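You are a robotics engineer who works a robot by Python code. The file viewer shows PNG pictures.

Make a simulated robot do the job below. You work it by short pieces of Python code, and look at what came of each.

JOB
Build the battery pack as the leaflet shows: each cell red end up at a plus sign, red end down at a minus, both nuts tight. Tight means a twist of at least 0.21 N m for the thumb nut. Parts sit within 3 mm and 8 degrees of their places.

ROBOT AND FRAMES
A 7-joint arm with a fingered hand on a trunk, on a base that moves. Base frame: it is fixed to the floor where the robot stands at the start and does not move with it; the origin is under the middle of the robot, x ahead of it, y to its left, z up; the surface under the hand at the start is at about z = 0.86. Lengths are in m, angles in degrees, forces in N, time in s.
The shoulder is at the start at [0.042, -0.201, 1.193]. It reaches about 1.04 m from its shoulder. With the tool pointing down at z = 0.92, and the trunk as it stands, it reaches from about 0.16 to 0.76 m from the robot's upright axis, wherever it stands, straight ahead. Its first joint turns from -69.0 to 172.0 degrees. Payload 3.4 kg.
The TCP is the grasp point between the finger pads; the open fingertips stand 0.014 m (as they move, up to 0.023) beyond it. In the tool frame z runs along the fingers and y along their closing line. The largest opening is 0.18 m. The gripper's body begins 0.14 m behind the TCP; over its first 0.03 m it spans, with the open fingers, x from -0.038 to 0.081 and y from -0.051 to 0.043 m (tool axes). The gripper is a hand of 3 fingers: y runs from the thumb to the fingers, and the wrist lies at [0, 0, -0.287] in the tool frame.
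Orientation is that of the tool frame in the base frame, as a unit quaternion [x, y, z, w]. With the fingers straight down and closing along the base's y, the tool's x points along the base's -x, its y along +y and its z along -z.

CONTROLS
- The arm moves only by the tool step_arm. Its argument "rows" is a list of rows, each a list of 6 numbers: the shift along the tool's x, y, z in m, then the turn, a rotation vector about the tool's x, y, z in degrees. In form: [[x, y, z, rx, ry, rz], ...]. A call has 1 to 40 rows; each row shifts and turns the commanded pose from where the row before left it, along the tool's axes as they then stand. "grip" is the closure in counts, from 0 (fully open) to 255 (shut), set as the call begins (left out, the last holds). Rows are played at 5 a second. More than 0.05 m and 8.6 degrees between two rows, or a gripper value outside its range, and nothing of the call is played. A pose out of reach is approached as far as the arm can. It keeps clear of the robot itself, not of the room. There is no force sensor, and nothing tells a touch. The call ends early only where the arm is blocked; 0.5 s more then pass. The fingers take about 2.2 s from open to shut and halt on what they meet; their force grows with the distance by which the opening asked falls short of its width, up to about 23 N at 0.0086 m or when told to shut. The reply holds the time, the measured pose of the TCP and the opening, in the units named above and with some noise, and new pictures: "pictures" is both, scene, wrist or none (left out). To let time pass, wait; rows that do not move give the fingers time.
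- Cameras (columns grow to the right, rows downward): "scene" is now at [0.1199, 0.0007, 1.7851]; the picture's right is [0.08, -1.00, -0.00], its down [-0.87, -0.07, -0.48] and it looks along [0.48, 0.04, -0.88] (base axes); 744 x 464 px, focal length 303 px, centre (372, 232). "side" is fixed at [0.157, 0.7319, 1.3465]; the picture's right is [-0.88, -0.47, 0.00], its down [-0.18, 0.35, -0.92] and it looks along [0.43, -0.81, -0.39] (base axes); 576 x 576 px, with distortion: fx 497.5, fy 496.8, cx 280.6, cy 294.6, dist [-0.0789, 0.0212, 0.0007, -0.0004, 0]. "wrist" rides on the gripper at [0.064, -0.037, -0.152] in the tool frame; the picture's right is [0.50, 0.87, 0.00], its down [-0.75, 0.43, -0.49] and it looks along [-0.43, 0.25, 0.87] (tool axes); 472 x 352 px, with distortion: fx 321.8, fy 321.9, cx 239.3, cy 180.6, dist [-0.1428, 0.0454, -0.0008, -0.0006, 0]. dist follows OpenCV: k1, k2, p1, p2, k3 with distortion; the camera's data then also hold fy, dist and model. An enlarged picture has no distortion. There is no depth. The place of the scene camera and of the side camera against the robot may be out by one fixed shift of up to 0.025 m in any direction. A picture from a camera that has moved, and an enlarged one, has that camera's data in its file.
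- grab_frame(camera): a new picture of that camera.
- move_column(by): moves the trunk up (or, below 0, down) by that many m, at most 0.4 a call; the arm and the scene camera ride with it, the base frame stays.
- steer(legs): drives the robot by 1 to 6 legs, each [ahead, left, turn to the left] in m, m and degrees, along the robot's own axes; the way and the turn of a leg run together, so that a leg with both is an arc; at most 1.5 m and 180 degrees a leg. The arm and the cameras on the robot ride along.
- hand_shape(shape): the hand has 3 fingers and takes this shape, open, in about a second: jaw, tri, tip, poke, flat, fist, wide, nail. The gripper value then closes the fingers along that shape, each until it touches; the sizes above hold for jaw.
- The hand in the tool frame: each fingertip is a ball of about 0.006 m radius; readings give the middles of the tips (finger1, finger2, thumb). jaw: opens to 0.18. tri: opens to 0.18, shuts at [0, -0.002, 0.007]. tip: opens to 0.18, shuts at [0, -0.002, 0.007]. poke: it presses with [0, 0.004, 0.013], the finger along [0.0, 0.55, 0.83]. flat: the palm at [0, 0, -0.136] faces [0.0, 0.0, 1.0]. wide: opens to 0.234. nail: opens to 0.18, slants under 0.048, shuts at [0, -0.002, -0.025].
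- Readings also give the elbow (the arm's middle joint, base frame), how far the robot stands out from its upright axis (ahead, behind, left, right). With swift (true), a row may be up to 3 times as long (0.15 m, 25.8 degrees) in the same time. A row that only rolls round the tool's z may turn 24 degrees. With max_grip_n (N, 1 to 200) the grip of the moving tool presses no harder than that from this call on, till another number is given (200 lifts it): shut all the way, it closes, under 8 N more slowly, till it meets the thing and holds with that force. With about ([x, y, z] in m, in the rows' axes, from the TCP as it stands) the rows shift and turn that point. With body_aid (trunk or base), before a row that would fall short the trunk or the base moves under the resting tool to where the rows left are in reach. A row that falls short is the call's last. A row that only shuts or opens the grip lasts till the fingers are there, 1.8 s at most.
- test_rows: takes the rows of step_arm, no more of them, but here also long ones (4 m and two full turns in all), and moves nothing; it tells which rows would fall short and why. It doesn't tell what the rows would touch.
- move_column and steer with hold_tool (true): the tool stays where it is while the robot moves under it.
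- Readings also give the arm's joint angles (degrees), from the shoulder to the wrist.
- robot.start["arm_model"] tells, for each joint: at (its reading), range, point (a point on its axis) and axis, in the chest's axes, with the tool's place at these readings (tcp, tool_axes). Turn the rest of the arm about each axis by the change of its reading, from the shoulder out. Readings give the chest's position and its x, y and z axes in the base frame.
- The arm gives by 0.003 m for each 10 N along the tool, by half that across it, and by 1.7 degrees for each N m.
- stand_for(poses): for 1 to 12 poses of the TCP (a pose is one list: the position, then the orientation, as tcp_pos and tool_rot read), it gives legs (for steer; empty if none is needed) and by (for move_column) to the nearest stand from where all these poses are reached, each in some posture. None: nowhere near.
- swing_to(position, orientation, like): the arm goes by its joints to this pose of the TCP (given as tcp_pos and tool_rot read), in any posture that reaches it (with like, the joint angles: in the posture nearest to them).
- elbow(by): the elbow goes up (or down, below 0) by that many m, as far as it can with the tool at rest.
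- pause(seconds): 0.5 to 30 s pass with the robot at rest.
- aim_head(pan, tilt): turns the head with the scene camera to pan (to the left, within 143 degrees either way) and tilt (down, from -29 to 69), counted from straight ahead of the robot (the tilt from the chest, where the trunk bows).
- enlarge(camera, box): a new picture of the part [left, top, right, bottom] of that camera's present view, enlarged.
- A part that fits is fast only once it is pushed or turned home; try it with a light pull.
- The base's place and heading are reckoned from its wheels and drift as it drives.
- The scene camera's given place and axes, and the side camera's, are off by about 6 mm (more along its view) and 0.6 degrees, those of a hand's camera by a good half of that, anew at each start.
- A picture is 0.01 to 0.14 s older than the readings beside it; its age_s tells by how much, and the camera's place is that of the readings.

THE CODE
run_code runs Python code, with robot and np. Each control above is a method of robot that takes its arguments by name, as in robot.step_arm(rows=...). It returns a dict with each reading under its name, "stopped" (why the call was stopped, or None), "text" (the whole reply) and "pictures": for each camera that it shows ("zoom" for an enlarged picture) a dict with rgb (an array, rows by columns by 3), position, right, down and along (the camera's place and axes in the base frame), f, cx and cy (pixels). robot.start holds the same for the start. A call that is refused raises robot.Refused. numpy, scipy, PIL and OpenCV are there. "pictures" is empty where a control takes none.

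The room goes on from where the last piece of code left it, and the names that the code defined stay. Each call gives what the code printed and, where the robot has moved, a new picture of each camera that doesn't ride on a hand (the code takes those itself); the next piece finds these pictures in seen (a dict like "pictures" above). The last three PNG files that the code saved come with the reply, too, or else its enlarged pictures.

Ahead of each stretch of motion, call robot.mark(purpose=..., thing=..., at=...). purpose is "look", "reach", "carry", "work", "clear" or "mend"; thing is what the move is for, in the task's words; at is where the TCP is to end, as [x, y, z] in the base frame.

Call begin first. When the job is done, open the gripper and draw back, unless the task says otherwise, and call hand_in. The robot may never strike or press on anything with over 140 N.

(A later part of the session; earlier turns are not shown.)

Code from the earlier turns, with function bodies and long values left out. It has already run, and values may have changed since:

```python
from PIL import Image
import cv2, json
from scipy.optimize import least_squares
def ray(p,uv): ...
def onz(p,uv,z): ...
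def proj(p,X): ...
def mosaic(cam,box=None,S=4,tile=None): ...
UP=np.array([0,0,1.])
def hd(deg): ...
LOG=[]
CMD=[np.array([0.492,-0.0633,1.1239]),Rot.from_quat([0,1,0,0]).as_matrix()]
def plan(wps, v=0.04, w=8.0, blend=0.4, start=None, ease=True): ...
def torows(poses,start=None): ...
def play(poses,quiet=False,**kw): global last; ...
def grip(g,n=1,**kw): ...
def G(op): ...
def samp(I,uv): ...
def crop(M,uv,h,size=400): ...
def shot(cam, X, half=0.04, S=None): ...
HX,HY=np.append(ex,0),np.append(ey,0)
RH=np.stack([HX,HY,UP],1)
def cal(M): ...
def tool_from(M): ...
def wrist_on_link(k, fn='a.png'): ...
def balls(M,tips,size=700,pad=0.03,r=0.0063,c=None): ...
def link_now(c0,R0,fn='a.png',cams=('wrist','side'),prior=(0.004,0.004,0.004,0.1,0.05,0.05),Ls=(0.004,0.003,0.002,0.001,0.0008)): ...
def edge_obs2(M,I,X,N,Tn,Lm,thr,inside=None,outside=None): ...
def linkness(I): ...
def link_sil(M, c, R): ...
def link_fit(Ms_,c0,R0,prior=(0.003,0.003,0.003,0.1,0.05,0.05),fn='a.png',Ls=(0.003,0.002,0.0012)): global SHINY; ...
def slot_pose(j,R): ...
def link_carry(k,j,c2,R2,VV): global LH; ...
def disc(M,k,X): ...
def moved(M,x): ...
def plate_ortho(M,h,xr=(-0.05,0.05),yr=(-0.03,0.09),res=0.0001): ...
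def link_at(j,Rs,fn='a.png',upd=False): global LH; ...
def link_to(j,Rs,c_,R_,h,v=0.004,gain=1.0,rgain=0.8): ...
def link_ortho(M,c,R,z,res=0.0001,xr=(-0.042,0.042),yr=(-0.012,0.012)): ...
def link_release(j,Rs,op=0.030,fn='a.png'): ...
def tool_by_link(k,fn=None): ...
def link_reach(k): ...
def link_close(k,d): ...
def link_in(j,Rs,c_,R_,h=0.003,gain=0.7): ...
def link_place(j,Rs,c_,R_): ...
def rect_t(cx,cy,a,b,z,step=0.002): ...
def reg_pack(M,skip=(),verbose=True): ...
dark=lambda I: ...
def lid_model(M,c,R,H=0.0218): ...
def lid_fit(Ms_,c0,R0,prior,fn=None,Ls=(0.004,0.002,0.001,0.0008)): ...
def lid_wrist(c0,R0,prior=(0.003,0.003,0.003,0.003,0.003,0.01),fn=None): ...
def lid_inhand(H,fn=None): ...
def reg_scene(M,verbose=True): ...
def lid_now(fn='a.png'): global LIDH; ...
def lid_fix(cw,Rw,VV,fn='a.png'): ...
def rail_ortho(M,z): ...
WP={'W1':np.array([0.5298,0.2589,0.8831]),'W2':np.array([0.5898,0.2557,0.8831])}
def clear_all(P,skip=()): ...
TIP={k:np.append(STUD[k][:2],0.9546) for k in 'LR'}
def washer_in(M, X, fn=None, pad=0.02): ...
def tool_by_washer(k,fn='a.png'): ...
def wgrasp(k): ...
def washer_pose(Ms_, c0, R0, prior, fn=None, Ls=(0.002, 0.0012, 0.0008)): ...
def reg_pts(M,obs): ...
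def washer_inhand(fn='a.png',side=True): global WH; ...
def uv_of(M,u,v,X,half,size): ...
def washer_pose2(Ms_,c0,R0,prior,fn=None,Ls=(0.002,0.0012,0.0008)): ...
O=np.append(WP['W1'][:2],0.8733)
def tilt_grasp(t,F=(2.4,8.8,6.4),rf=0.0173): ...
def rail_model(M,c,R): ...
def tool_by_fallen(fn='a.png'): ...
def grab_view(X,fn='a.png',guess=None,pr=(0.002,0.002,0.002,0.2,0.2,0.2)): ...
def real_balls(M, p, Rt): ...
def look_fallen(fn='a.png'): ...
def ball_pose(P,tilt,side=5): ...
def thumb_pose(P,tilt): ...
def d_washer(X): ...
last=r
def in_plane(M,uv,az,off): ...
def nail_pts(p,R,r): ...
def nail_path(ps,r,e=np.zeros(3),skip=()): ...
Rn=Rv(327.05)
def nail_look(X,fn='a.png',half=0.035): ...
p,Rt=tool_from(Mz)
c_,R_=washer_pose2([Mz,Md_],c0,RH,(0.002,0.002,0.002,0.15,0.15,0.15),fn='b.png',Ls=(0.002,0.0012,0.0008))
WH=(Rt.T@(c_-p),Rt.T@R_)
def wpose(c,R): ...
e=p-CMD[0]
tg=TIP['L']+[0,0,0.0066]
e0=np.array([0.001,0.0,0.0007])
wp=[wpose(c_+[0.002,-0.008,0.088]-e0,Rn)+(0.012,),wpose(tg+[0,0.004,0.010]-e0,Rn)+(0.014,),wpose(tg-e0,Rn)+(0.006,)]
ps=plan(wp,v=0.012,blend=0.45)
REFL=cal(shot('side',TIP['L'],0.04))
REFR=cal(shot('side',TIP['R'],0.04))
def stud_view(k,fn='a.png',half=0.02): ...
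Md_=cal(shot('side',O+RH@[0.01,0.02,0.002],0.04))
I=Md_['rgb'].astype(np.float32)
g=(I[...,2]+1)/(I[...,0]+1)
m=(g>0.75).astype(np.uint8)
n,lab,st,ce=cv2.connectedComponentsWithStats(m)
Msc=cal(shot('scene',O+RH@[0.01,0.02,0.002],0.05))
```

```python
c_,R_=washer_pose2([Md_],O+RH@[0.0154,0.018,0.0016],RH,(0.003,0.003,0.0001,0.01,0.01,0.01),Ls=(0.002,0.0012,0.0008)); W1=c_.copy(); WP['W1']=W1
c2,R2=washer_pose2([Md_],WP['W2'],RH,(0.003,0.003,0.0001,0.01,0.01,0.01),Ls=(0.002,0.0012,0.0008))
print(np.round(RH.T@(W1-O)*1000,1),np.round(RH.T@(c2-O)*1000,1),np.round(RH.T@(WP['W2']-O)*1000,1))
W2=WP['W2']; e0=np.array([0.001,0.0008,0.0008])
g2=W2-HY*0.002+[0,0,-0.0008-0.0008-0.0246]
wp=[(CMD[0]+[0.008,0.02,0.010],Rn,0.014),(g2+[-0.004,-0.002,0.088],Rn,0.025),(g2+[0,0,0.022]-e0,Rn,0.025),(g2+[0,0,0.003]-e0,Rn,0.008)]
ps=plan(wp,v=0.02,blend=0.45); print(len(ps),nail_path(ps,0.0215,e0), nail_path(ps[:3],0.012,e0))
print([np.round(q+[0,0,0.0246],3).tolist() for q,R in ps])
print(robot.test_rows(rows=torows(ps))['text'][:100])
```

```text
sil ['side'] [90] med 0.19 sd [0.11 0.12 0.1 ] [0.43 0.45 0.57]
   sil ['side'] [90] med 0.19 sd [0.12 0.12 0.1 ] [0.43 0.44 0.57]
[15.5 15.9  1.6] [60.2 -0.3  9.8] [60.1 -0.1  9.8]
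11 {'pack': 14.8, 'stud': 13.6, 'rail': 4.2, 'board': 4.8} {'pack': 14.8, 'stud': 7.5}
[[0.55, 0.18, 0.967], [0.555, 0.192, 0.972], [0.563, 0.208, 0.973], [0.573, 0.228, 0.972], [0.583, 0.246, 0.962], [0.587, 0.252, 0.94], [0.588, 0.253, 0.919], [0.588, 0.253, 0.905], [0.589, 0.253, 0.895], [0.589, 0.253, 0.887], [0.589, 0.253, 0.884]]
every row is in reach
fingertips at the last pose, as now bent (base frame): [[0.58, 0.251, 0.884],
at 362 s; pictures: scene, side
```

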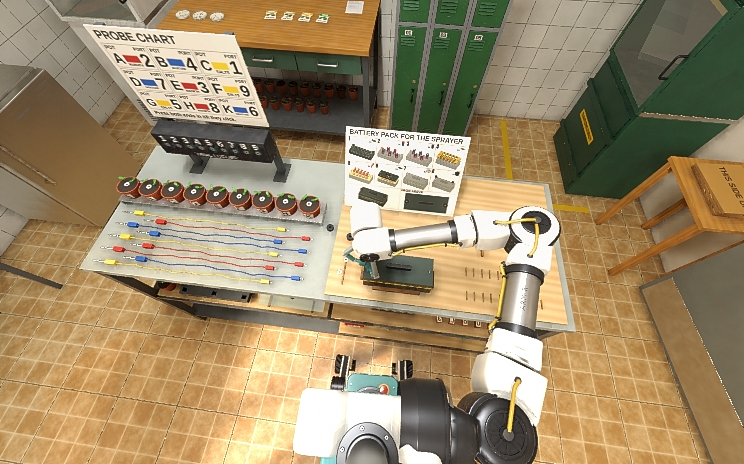

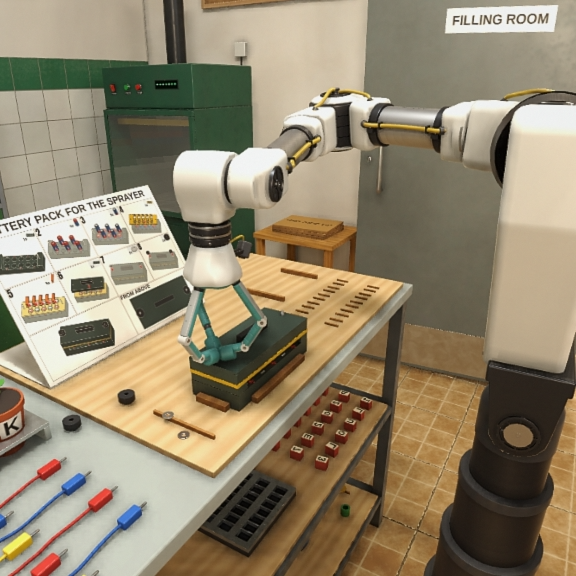

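```python
robot.mark(purpose='reach',thing='washer',at=[float(x) for x in np.round(g2,4)])
play(ps,grip=G(0.031),max_grip_n=200); print(last['fingertips'])
Mw,Mz,Md_=nail_look(W2)
p,Rt=tool_from(Mw); print('tool',np.round(RH.T@(p-O)*1000,1),'want',np.round(RH.T@(g2-O)*1000,1),np.round((p-CMD[0])*1000,1))
def draw_balls(Ms_,p,Rt,X,fn='b.png',half=0.035,tips=None):
    ims=[]
    for M in Ms_:
        im,A,s_=crop(M,proj(M,X)[0],half*M['f']/np.linalg.norm(X-M['position']),900)
        for t in (last['fingertips'] if tips is None else tips):
            Y=p+Rt@t; u=A@np.append(proj(M,Y)[0],1); rr=0.0063*M['f']/np.linalg.norm(Y-M['position'])*A[0,0]
            for a in np.linspace(0,2*np.pi,40,endpoint=False): cv2.circle(im,(int(round(u[0]+rr*np.cos(a))),int(round(u[1]+rr*np.sin(a)))),1,(255,255,0),-1)
        ims.append(im)
    Image.fromarray(np.hstack(ims)).save(fn)
draw_balls([Mz,Md_],p,Rt,W2)
```

```text
t 364.7 rows 11 tcp [0.5847 0.2535 0.8601] err mm [-4.   0.6  1. ] deg [0.26 0.01 0.18] open 0.0302 q [86.7, 8.7, -104.9, 102.6, 82.0, -75.8, -51.9]
[[0.0189, 0.0114, -0.0249], [-0.0192, 0.0113, -0.0247], [0.0003, -0.0222, -0.025]]
   reg 2 [-0.8  1.5 -1.1] [-0.02 -0.02  0.03]
tool [ 59.7  -0.4 -13.9] want [ 60.1  -2.1 -16.4] [0.7 2.5 0.3]
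at 365 s; pictures: scene, side, a.png, b.png
```

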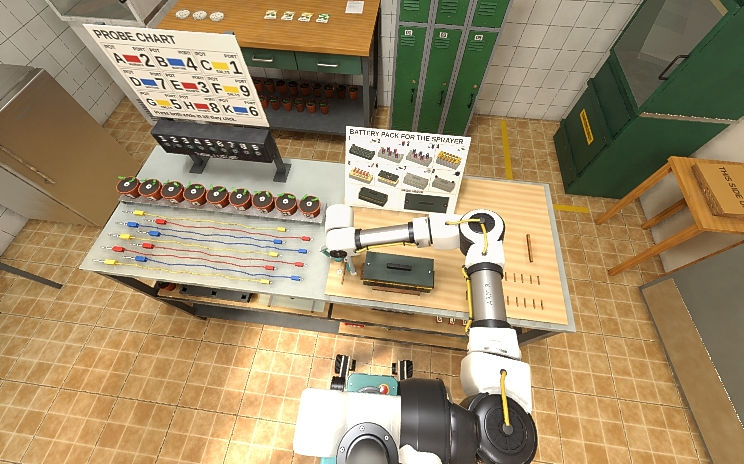

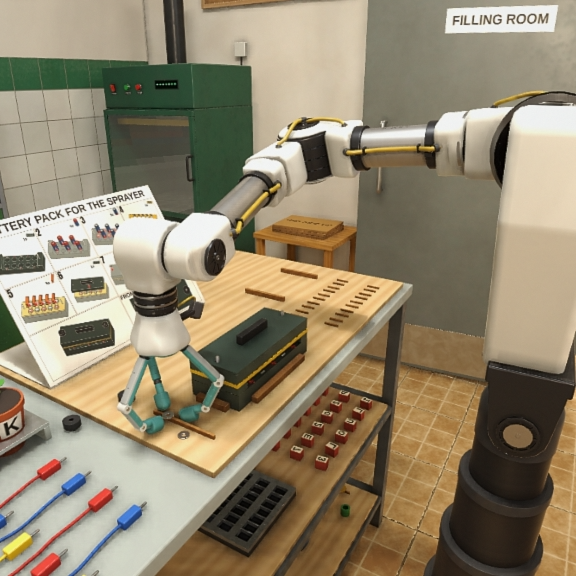

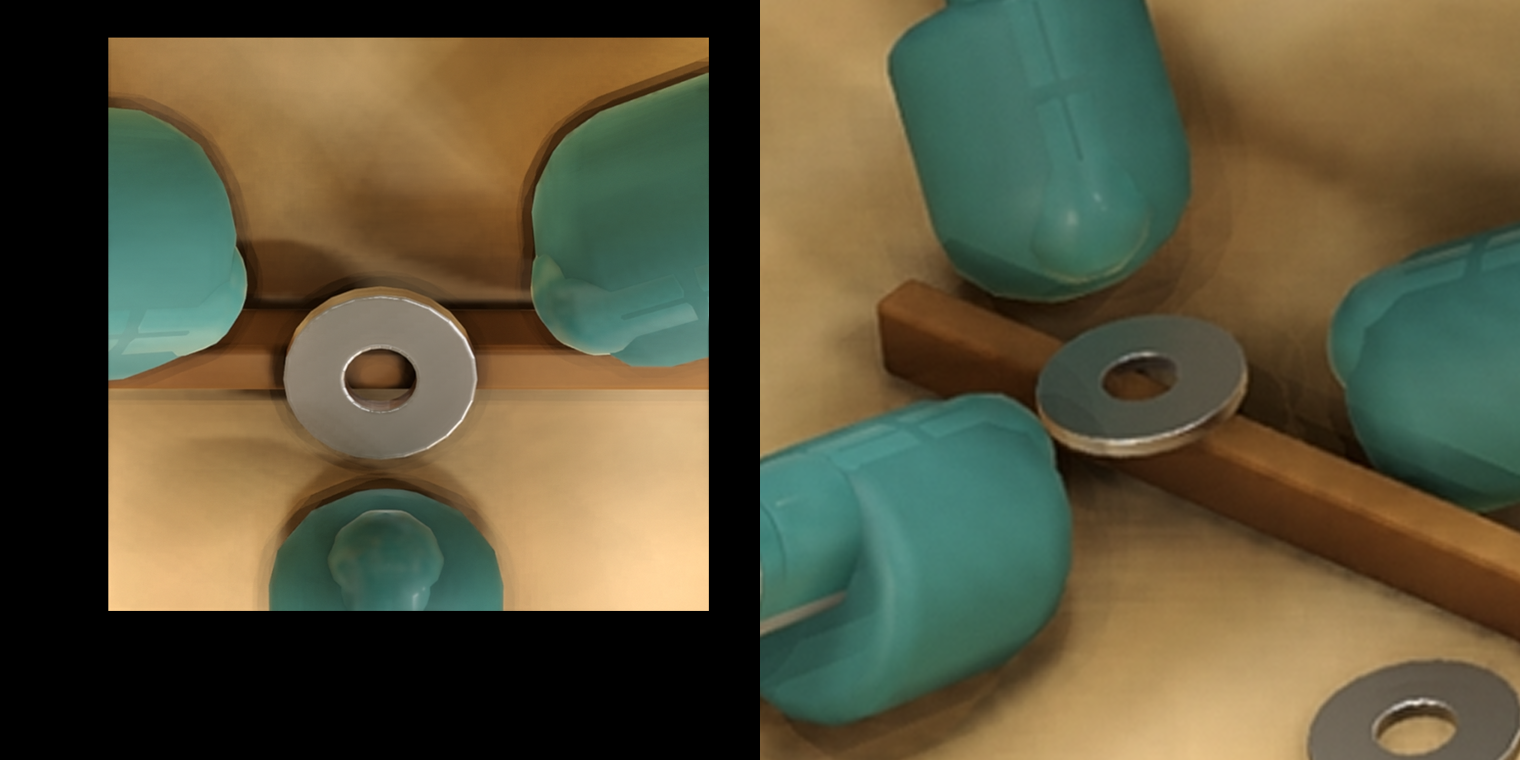

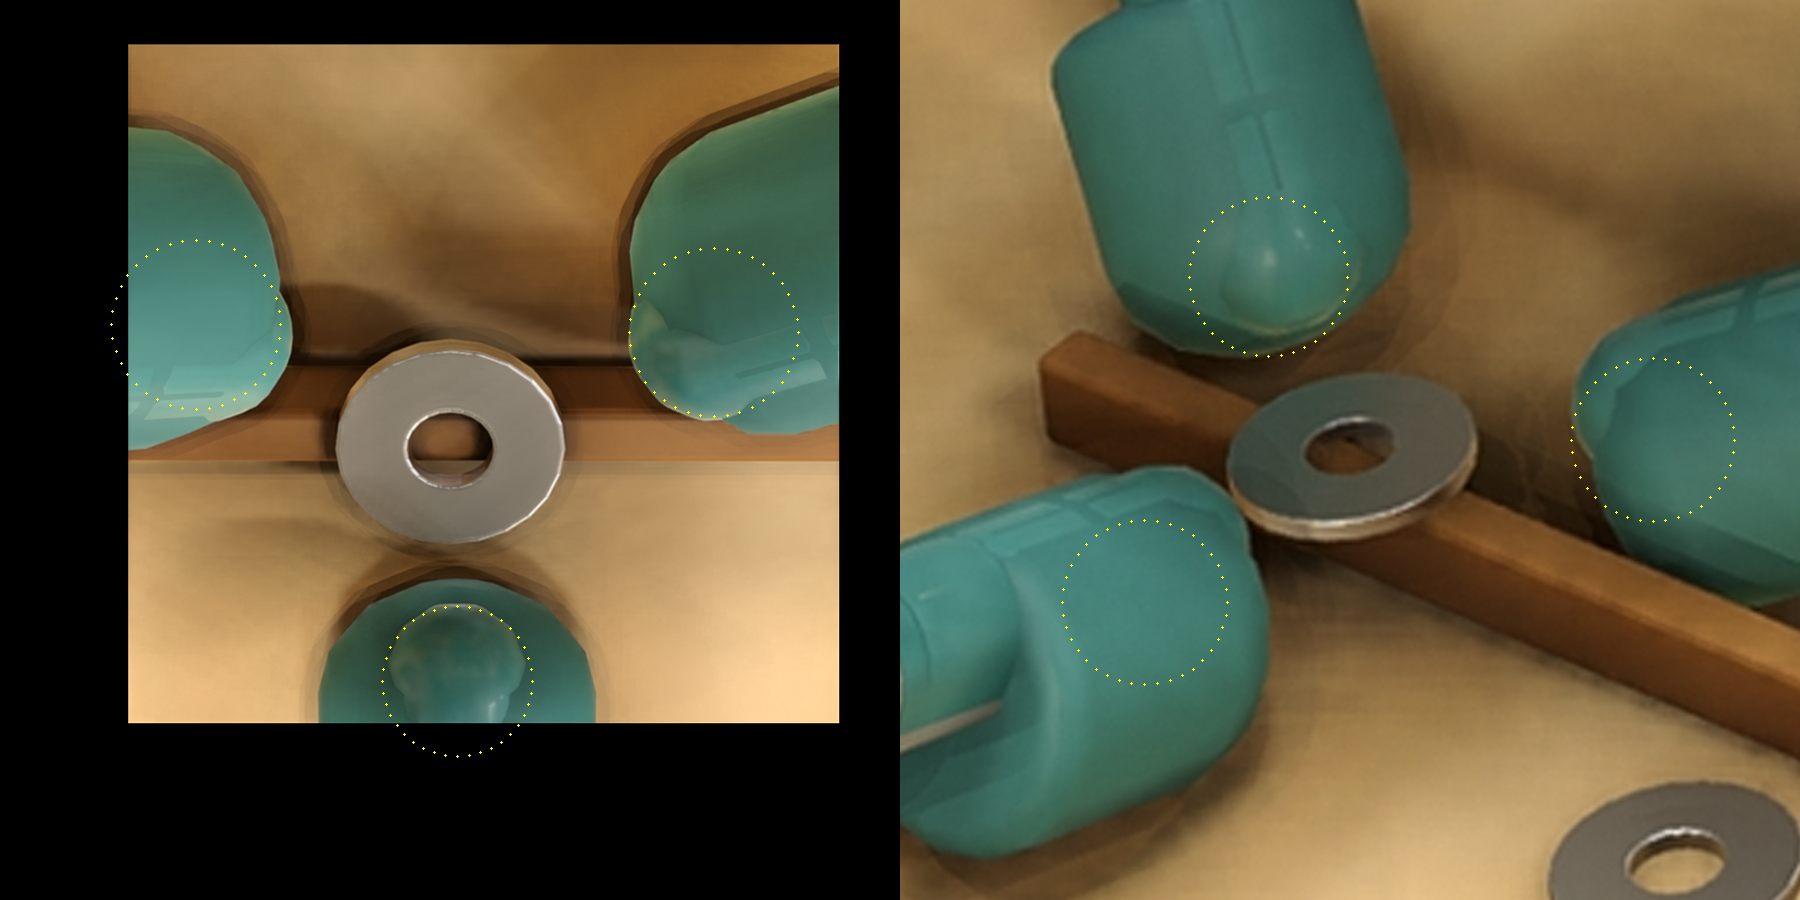

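```python
def fit_balls(Ms_,p,Rt,slope=21.4,fn='b.png',X=None,half=0.035,verbose=True):
    tips=np.array(last['fingertips']); B0=p+tips@Rt.T; s_,c_=np.sin(np.radians(slope)),np.cos(np.radians(slope))
    TL=[]
    for M in Ms_:
        I=cv2.GaussianBlur(M['rgb'].astype(np.float32),(0,0),0.8); TL.append(((I[...,1]+I[...,2])/2-I[...,0])/(I.mean(2)+20)*100)
    x=np.zeros(12)
    def Bs(x): return B0+x[:3]+x[3:].reshape(3,3)
    for Lm in (0.005,0.0025,0.0012):
        obs=[]
        for i,az in enumerate((30,150,270)):
            e=Rt@hd(az); z=Rt[:,2]; a=-e*c_+z*s_; pal=-e*s_-z*c_; C=Bs(x)[i]
            for j,M in enumerate(Ms_):
                v=C-M['position']; D=np.linalg.norm(v); v/=D; u1=np.cross(v,UP); u1/=np.linalg.norm(u1); u2=np.cross(v,u1)
                th=np.radians(np.arange(0,360,5)); N=np.outer(np.cos(th),u1)+np.outer(np.sin(th),u2); N=N[(N@a>0.05)&(N@pal>-0.05)]
                if not len(N): continue
                s=np.linspace(0.0063-Lm,0.0063+Lm,61)
                for n in N:
                    U=proj(M,C+np.outer(s,n)); h,w=TL[j].shape
                    if U.min()<2 or U[:,0].max()>w-3 or U[:,1].max()>h-3: continue
                    pr=samp(TL[j],U[None])[0]
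                    if pr[:5].mean()<12 or pr[-5:].mean()>6: continue
                    k=(-np.gradient(pr)).argmax(); obs.append((i,j,U[k]))
        def res(x):
            B=Bs(x); r=[]
            for i,j,U in obs:
                d=ray(Ms_[j],U); d=d/np.linalg.norm(d); r.append((np.linalg.norm(np.cross(B[i]-Ms_[j]['position'],d))-0.0063)/0.0004)
            r=np.array(r); return np.concatenate([np.sign(r)*np.sqrt(np.log1p(r**2))*0.6,x[:3]/0.005,x[3:]/0.0008])
        S=least_squares(res,x,x_scale=1e-3); x=S.x
    B=Bs(x)
    if verbose: print('   balls n',[[sum(1 for o in obs if o[0]==i and o[1]==j) for j in range(len(Ms_))] for i in range(3)],'common shift',np.round(RH.T@(B-B0).mean(0)*1000,1),'each',np.round((B-B0)@RH*1000,1).tolist())
    if fn:
        X=B.mean(0) if X is None else X; ims=[]
        for j,M in enumerate(Ms_):
            im,A,_=crop(M,proj(M,X)[0],half*M['f']/np.linalg.norm(X-M['position']),900)
            for Y in B:
                u=A@np.append(proj(M,Y)[0],1); rr=0.0063*M['f']/np.linalg.norm(Y-M['position'])*A[0,0]
                for a in np.linspace(0,2*np.pi,40,endpoint=False): cv2.circle(im,(int(round(u[0]+rr*np.cos(a))),int(round(u[1]+rr*np.sin(a)))),1,(255,255,0),-1)
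            for i,jj,U in obs:
                if jj==j: u=A@np.append(U,1); cv2.circle(im,(int(round(u[0])),int(round(u[1]))),2,(255,0,0),-1)
            ims.append(im)
        Image.fromarray(np.hstack(ims)).save(fn)
    return B
B=fit_balls([Mz,Md_],p,Rt,X=W2)
print(np.round((B-O)@RH*1000,1)); print('W2',np.round(RH.T@(W2-O)*1000,1))
c2,R2=washer_pose2([Mz,Md_],W2,RH,(0.003,0.003,0.003,0.01,0.01,0.01),Ls=(0.0012,0.0008)); print(np.round(RH.T@(c2-O)*1000,1))
```

```text
balls n [[20, 21], [0, 22], [25, 0]] common shift [-0.5 -1.2  3. ] each [[0.1, -1.1, 2.5], [-0.6, -1.6, 3.3], [-1.1, -0.8, 3.2]]
[[ 40.6 -12.3  13.5]
 [ 58.9  20.2  14.2]
 [ 77.8 -12.5  14.2]]
W2 [60.1 -0.1  9.8]
   sil ['wrist', 'side'] [90, 65] med 0.22 sd [0.05 0.05 0.06] [0.4  0.49 0.57]
[60.1 -0.3  9.9]
at 365 s; pictures: b.png
```

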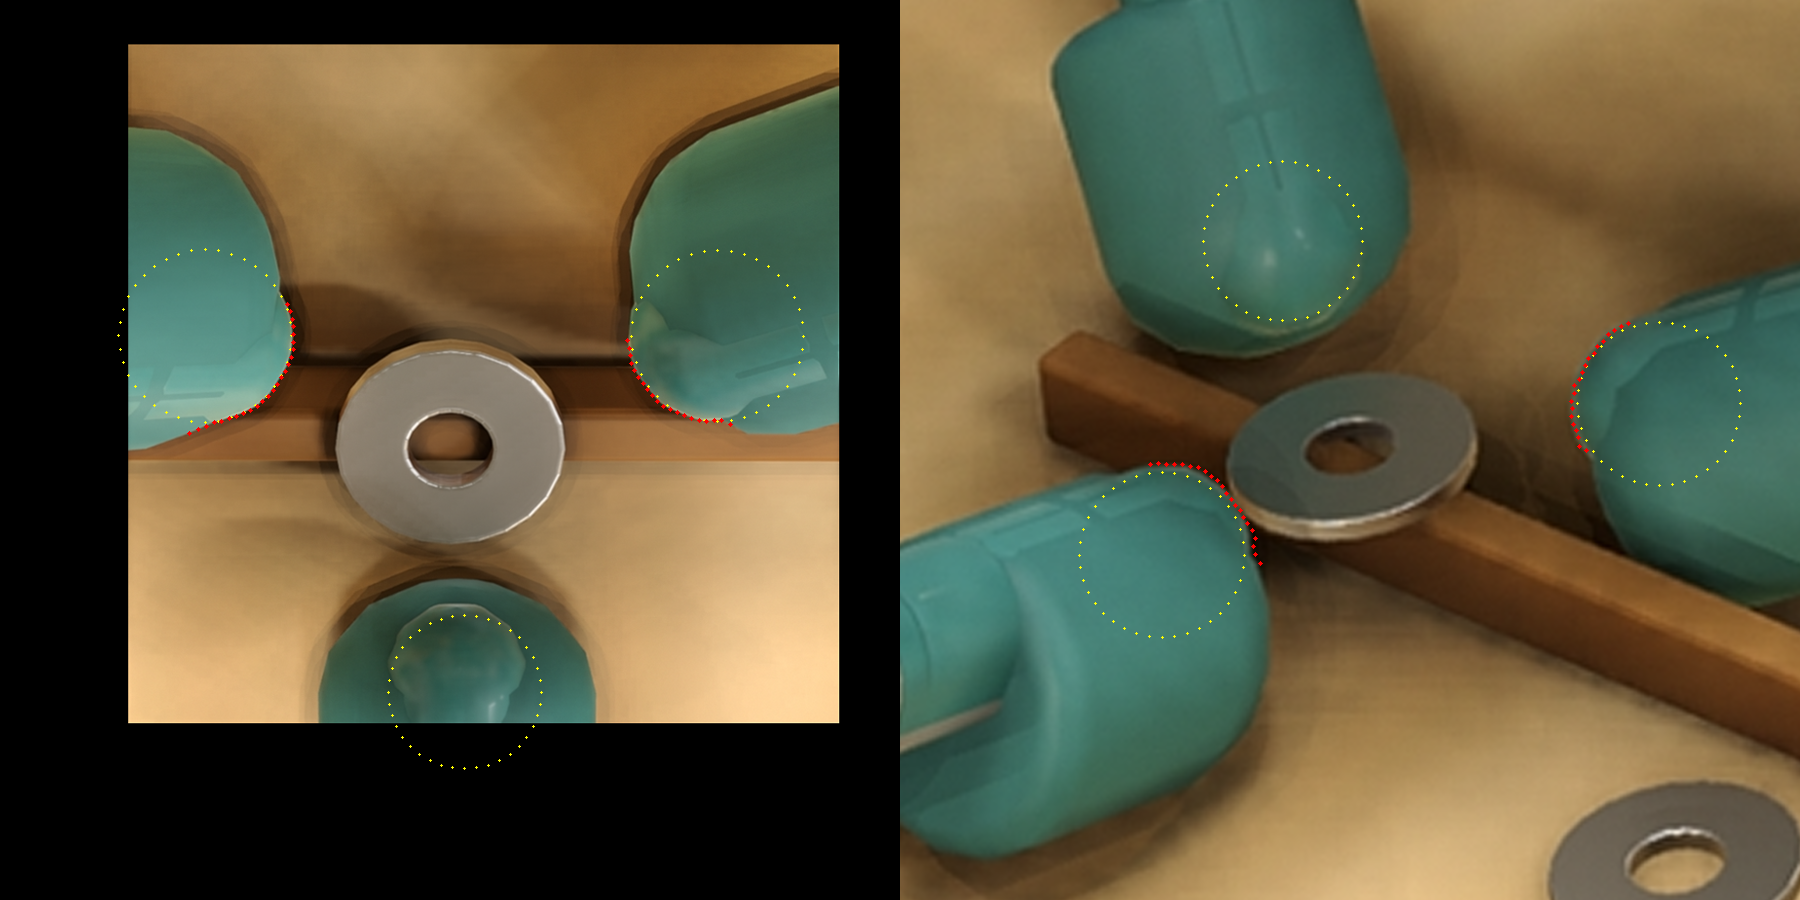

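```python
d=RH@np.array([0.9,-0.4,-4.6])/1000
play([(CMD[0]+d*0.55,Rn),(CMD[0]+d,Rn)],grip=G(0.026)); print(last['fingertips'])
Mw,Mz,Md_=nail_look(W2); p,Rt=tool_from(Mw)
B=fit_balls([Mz,Md_],p,Rt,X=W2); print(np.round((B-O)@RH*1000,1),np.round(RH.T@(B.mean(0)-O)*1000,1))
```

```text
t 365.7 rows 2 tcp [0.5872 0.2532 0.8549] err mm [-2.4  0.7  0.4] deg [0.26 0.01 0.18] open 0.0271 q [86.2, 8.8, -105.2, 102.3, 81.5, -75.4, -52.1]
[[0.0156, 0.0104, -0.0248], [-0.0172, 0.01, -0.0248], [0.0008, -0.0202, -0.0253]]
   reg 2 [-0.2  2.1 -0.2] [-0.02 -0.03  0.05]
   balls n [[21, 21], [0, 22], [25, 0]] common shift [-0.5 -1.5  3.8] each [[0.1, -1.8, 3.3], [-0.7, -1.8, 3.9], [-0.8, -0.8, 4.1]]
[[ 43.9 -11.    8.8]
 [ 59.7  17.2   9.5]
 [ 76.9 -12.4  10. ]] [60.2 -2.1  9.4]
at 366 s; pictures: scene, side, a.png, b.png
```

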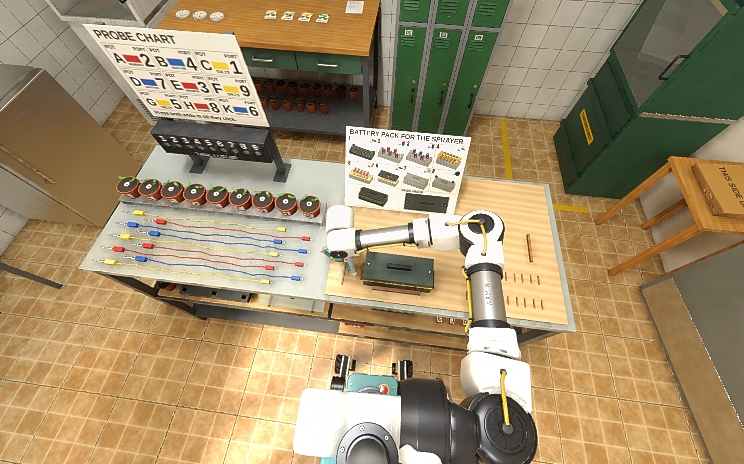

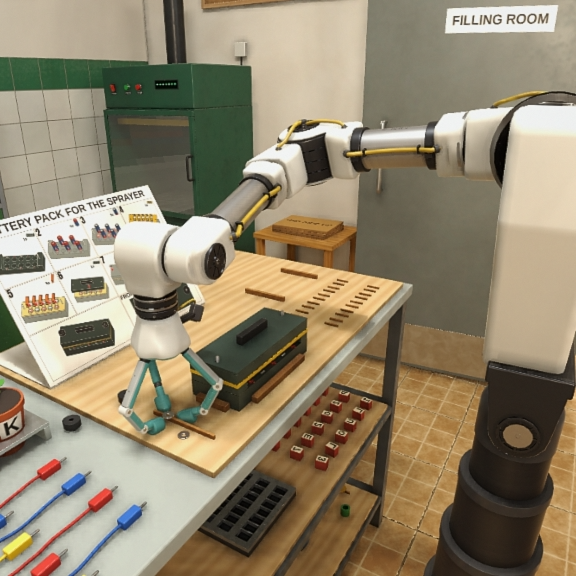

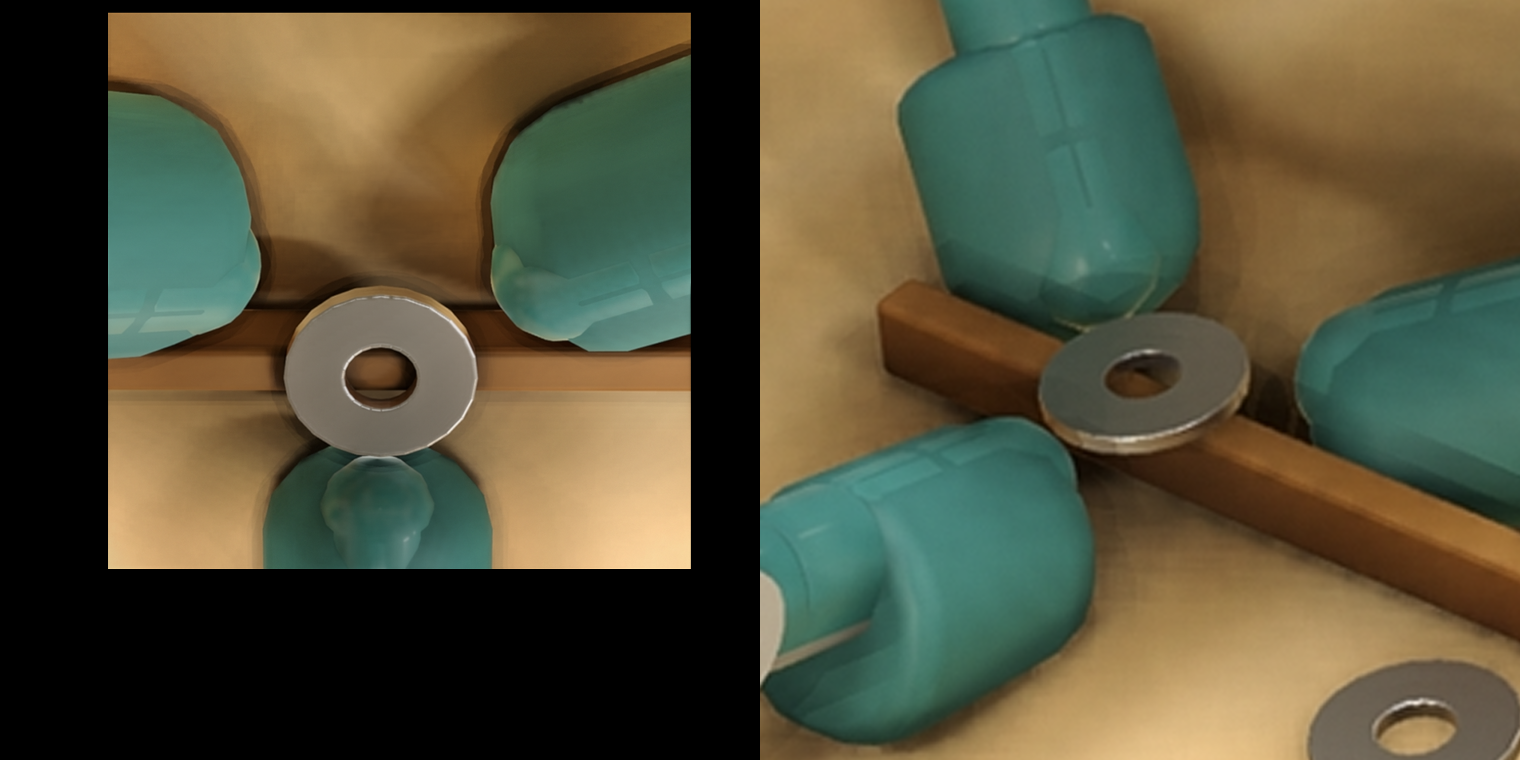

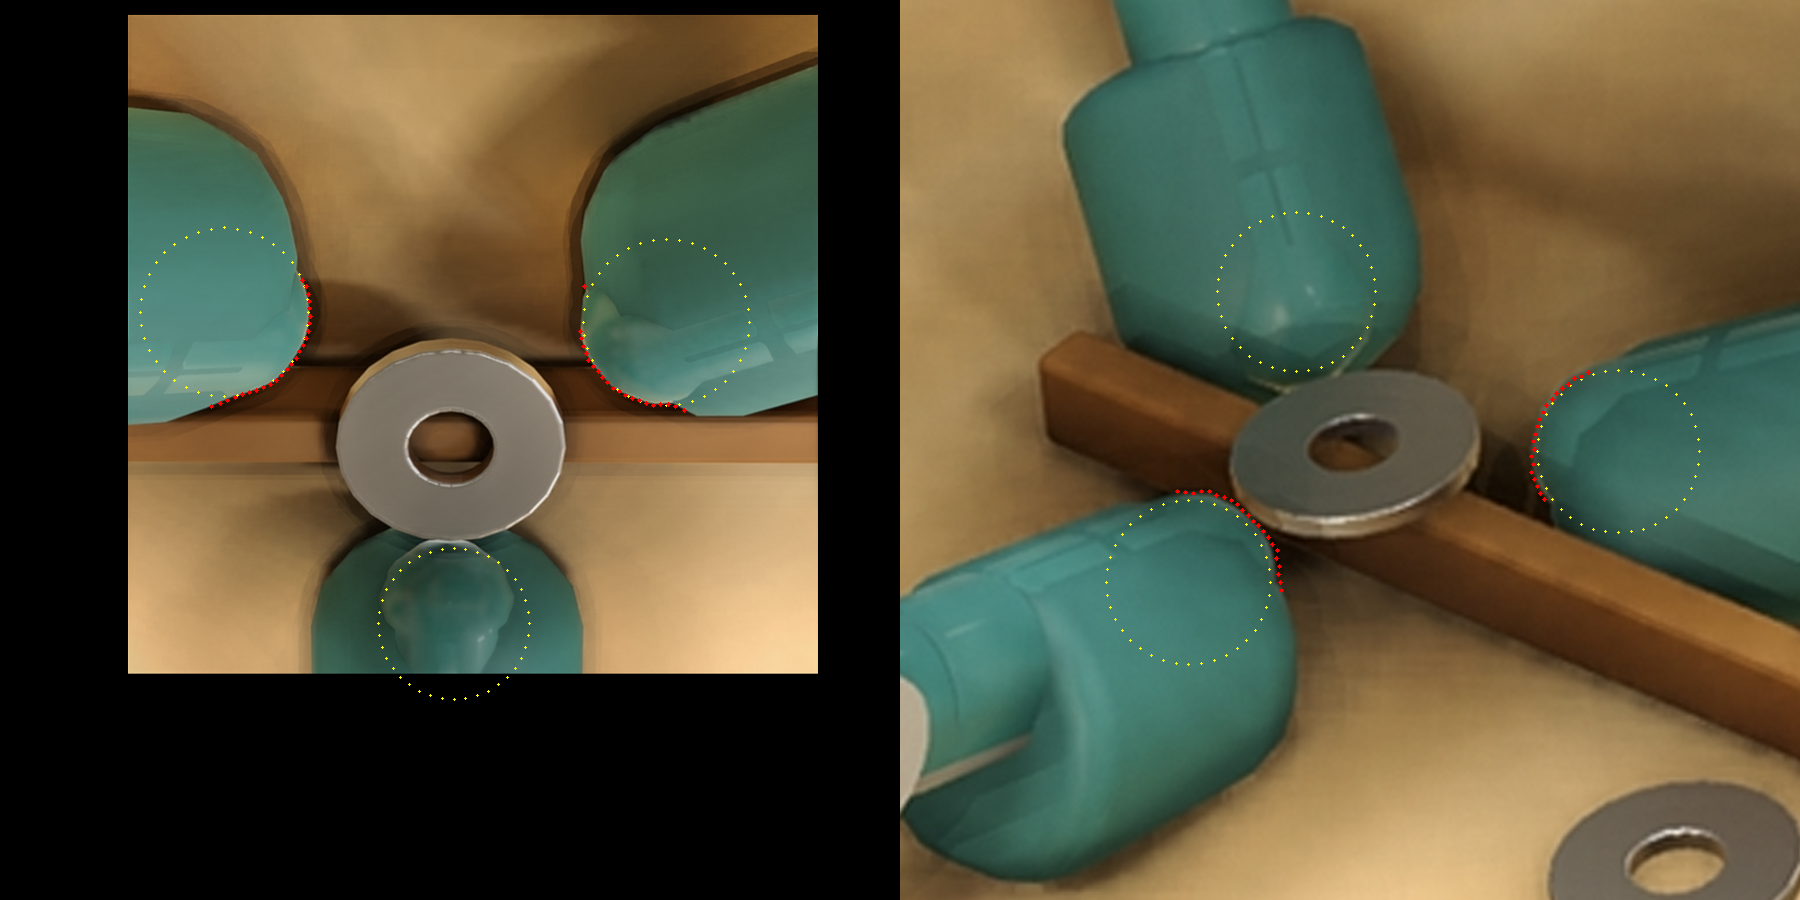

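```python
d=RH@np.array([0,0.9,-0.3])/1000
play([(CMD[0]+d,Rn)])
grip(G(0.010),max_grip_n=2); print(last['fingertips'])
del WP['W2']
Mw,Mz,Md_=nail_look(W2,half=0.025); p,Rt=tool_from(Mw)
B=fit_balls([Mz,Md_],p,Rt,X=W2); print(np.round((B-O)@RH*1000,1),np.round(RH.T@(B.mean(0)-O)*1000,1))
c_,R_=washer_pose2([Mz,Md_],W2-HY*0.0015,RH,(0.002,0.002,0.002,0.15,0.15,0.15),fn='c.png',Ls=(0.002,0.0012,0.0008)); print(np.round(RH.T@(c_-O)*1000,1),np.round(R_[:,2],3))
```

```text
t 366.3 rows 1 tcp [0.5855 0.2536 0.8569] err mm [-4.1  0.2  2.7] deg [0.26 0.01 0.18] open 0.0255 q [86.2, 8.7, -105.2, 102.4, 81.5, -75.5, -51.9]
t 367.1 rows 1 tcp [0.5853 0.2535 0.8567] err mm [-4.3  0.1  2.5] deg [0.26 0.01 0.18] open 0.0147 q [86.2, 8.7, -105.2, 102.4, 81.5, -75.5, -51.9]
[[0.0117, 0.007, -0.025], [-0.0119, 0.007, -0.0253], [-0.0003, -0.0141, -0.0251]]
   reg 1 [-0.3 -1.4 -0.2] [-0.01  0.    0.  ]
   balls n [[25, 20], [0, 22], [25, 0]] common shift [-0.7 -0.   0.3] each [[-0.7, -0.2, 0.1], [-0.7, -0.0, 0.3], [-0.5, 0.2, 0.4]]
[[47.2 -8.8  7.7]
 [59.  11.8  8.2]
 [71.7 -8.6  8.1]] [59.3 -1.9  8. ]
   sil ['wrist', 'side'] [58, 51] med 0.16 sd [0.06 0.07 0.08] [1.   1.35 8.54]
[59.7 -2.3 10.1] [-0.045  0.067  0.997]
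at 367 s; pictures: scene, side, a.png, b.png, c.png
```

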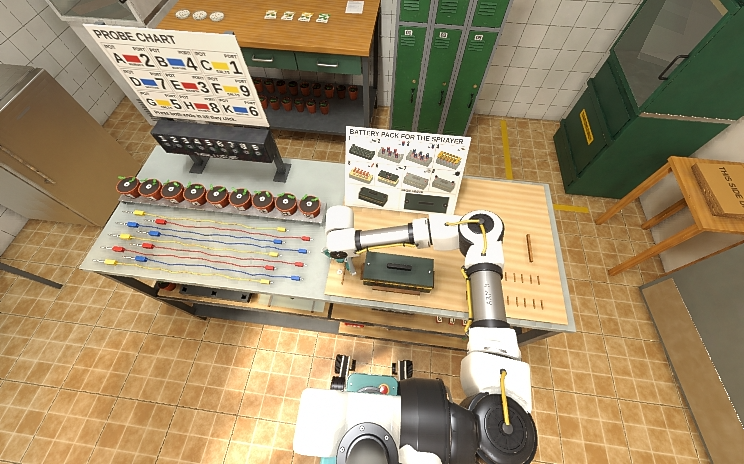

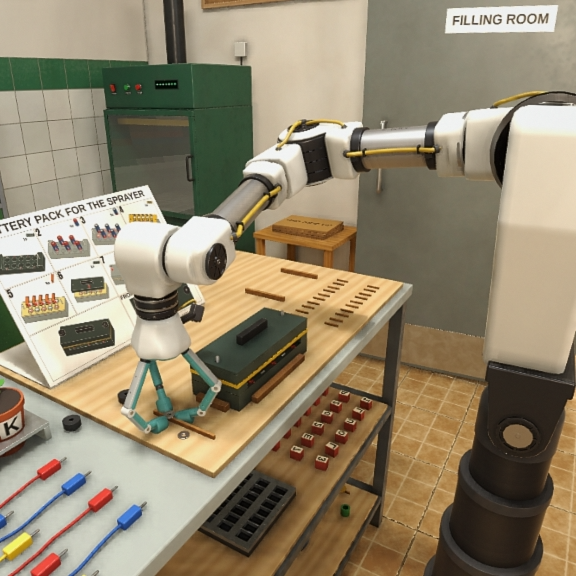

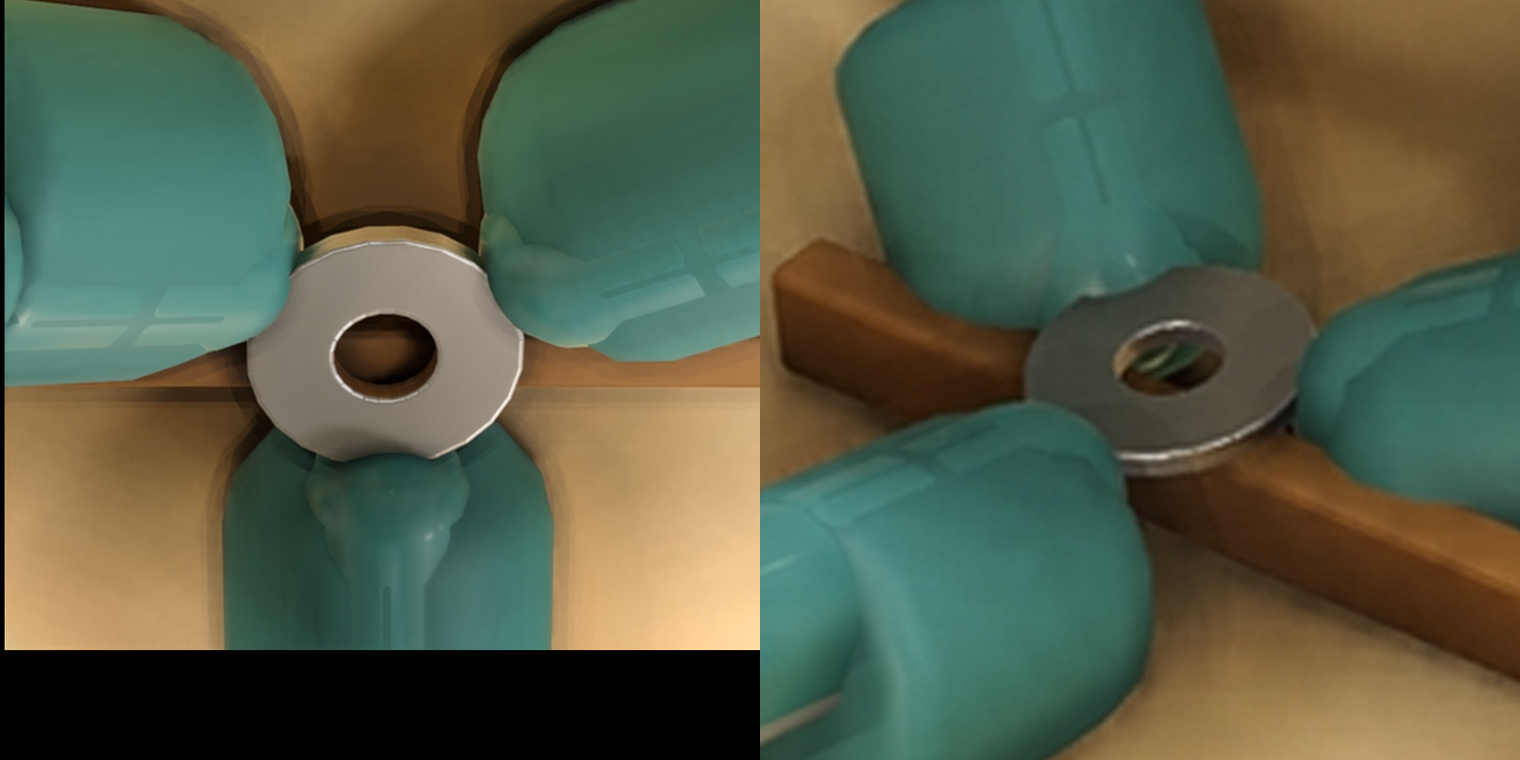

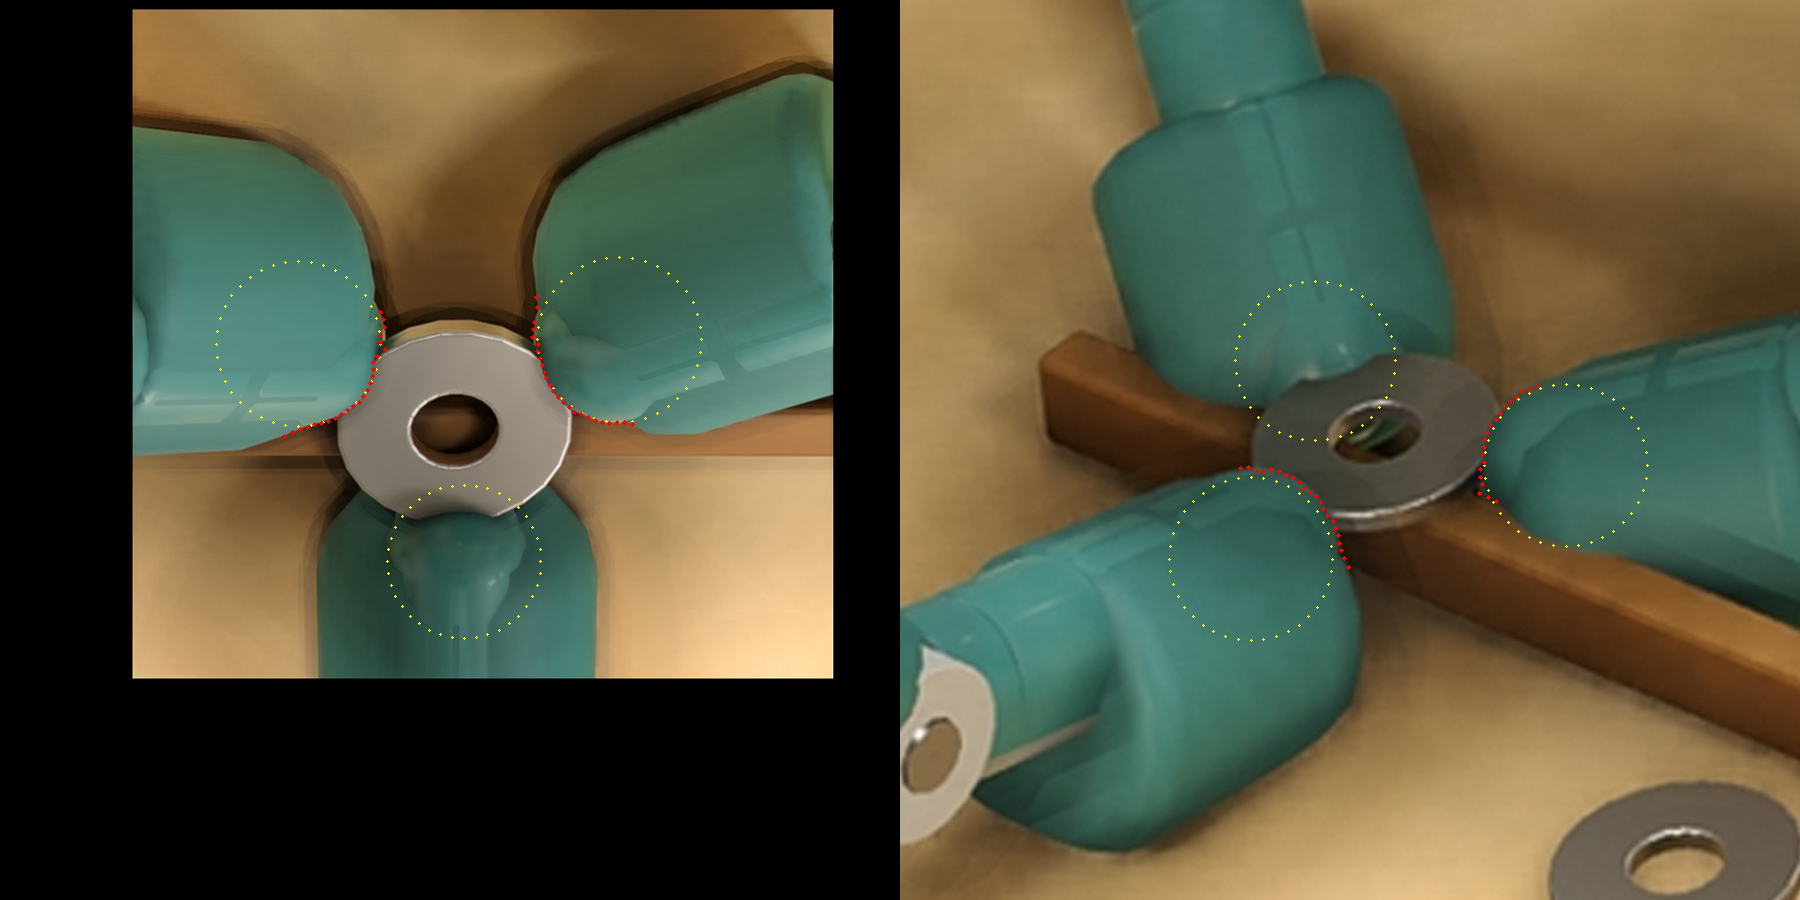

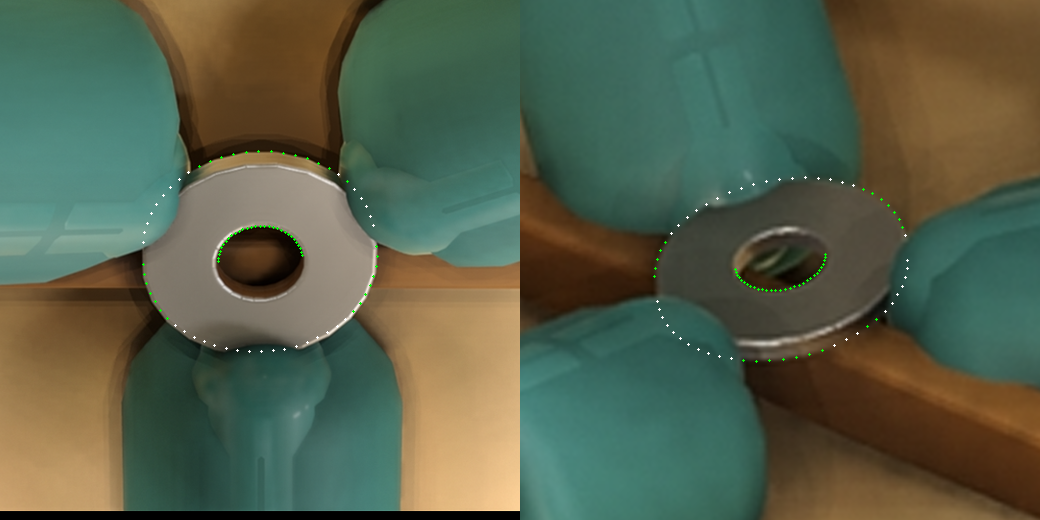

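```python
w0=robot.enlarge(camera='wrist',box=[200,140,280,200])['pictures']['zoom']['rgb']
robot.mark(purpose='carry',thing='washer',at=[float(x) for x in np.round(TIP['R']+[0,0,-0.026],4)])
play([(CMD[0]+[0,0,0.004],Rn),(CMD[0]+[0,0,0.010],Rn),(CMD[0]+[0,0,0.016],Rn)]); print(last['fingertips'])
w1=robot.enlarge(camera='wrist',box=[200,140,280,200])['pictures']['zoom']['rgb']
Image.fromarray(np.hstack([w0,w1])).save('b.png')
Mw,Mz,Md_=nail_look(c_+[0,0,0.016],half=0.025); p,Rt=tool_from(Mw)
B=fit_balls([Mz,Md_],p,Rt,fn=None); print(np.round((B-O)@RH*1000,1),np.round(RH.T@(B.mean(0)-O)*1000,1))
c_,R_=washer_pose2([Mz,Md_],c_+[0,0,0.016],R_,(0.002,0.002,0.002,0.15,0.15,0.15),fn='c.png',Ls=(0.002,0.0012,0.0008)); print(np.round(RH.T@(c_-O)*1000,1),np.round(R_[:,2],3))
```

```text
t 368.2 rows 3 tcp [0.586  0.2559 0.872 ] err mm [-3.6  2.5  1.8] deg [0.26 0.01 0.18] open 0.0151 q [87.3, 8.9, -104.0, 103.1, 82.8, -76.6, -51.8]
[[0.0126, 0.0072, -0.0243], [-0.0119, 0.007, -0.0253], [-0.0003, -0.0141, -0.0251]]
   reg 1 [-0.8 -0.8 -0.1] [-0.  0.  0.]
   balls n [[26, 21], [0, 20], [25, 0]] common shift [-0.6 -0.2  1.3] each [[-0.1, 0.1, 1.6], [-1.0, -0.3, 1.1], [-0.6, -0.2, 1.4]]
[[47.2 -7.9 23.5]
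 [58.7 12.8 24.1]
 [71.6 -7.6 24.1]] [59.1 -0.9 23.9]
   sil ['wrist', 'side'] [56, 37] med 0.22 sd [0.07 0.09 0.12] [1.15 1.56 2.68]
[59.6 -1.4 26.4] [-0.027 -0.011  1.   ]
at 368 s; pictures: scene, side, b.png, a.png, c.png
```

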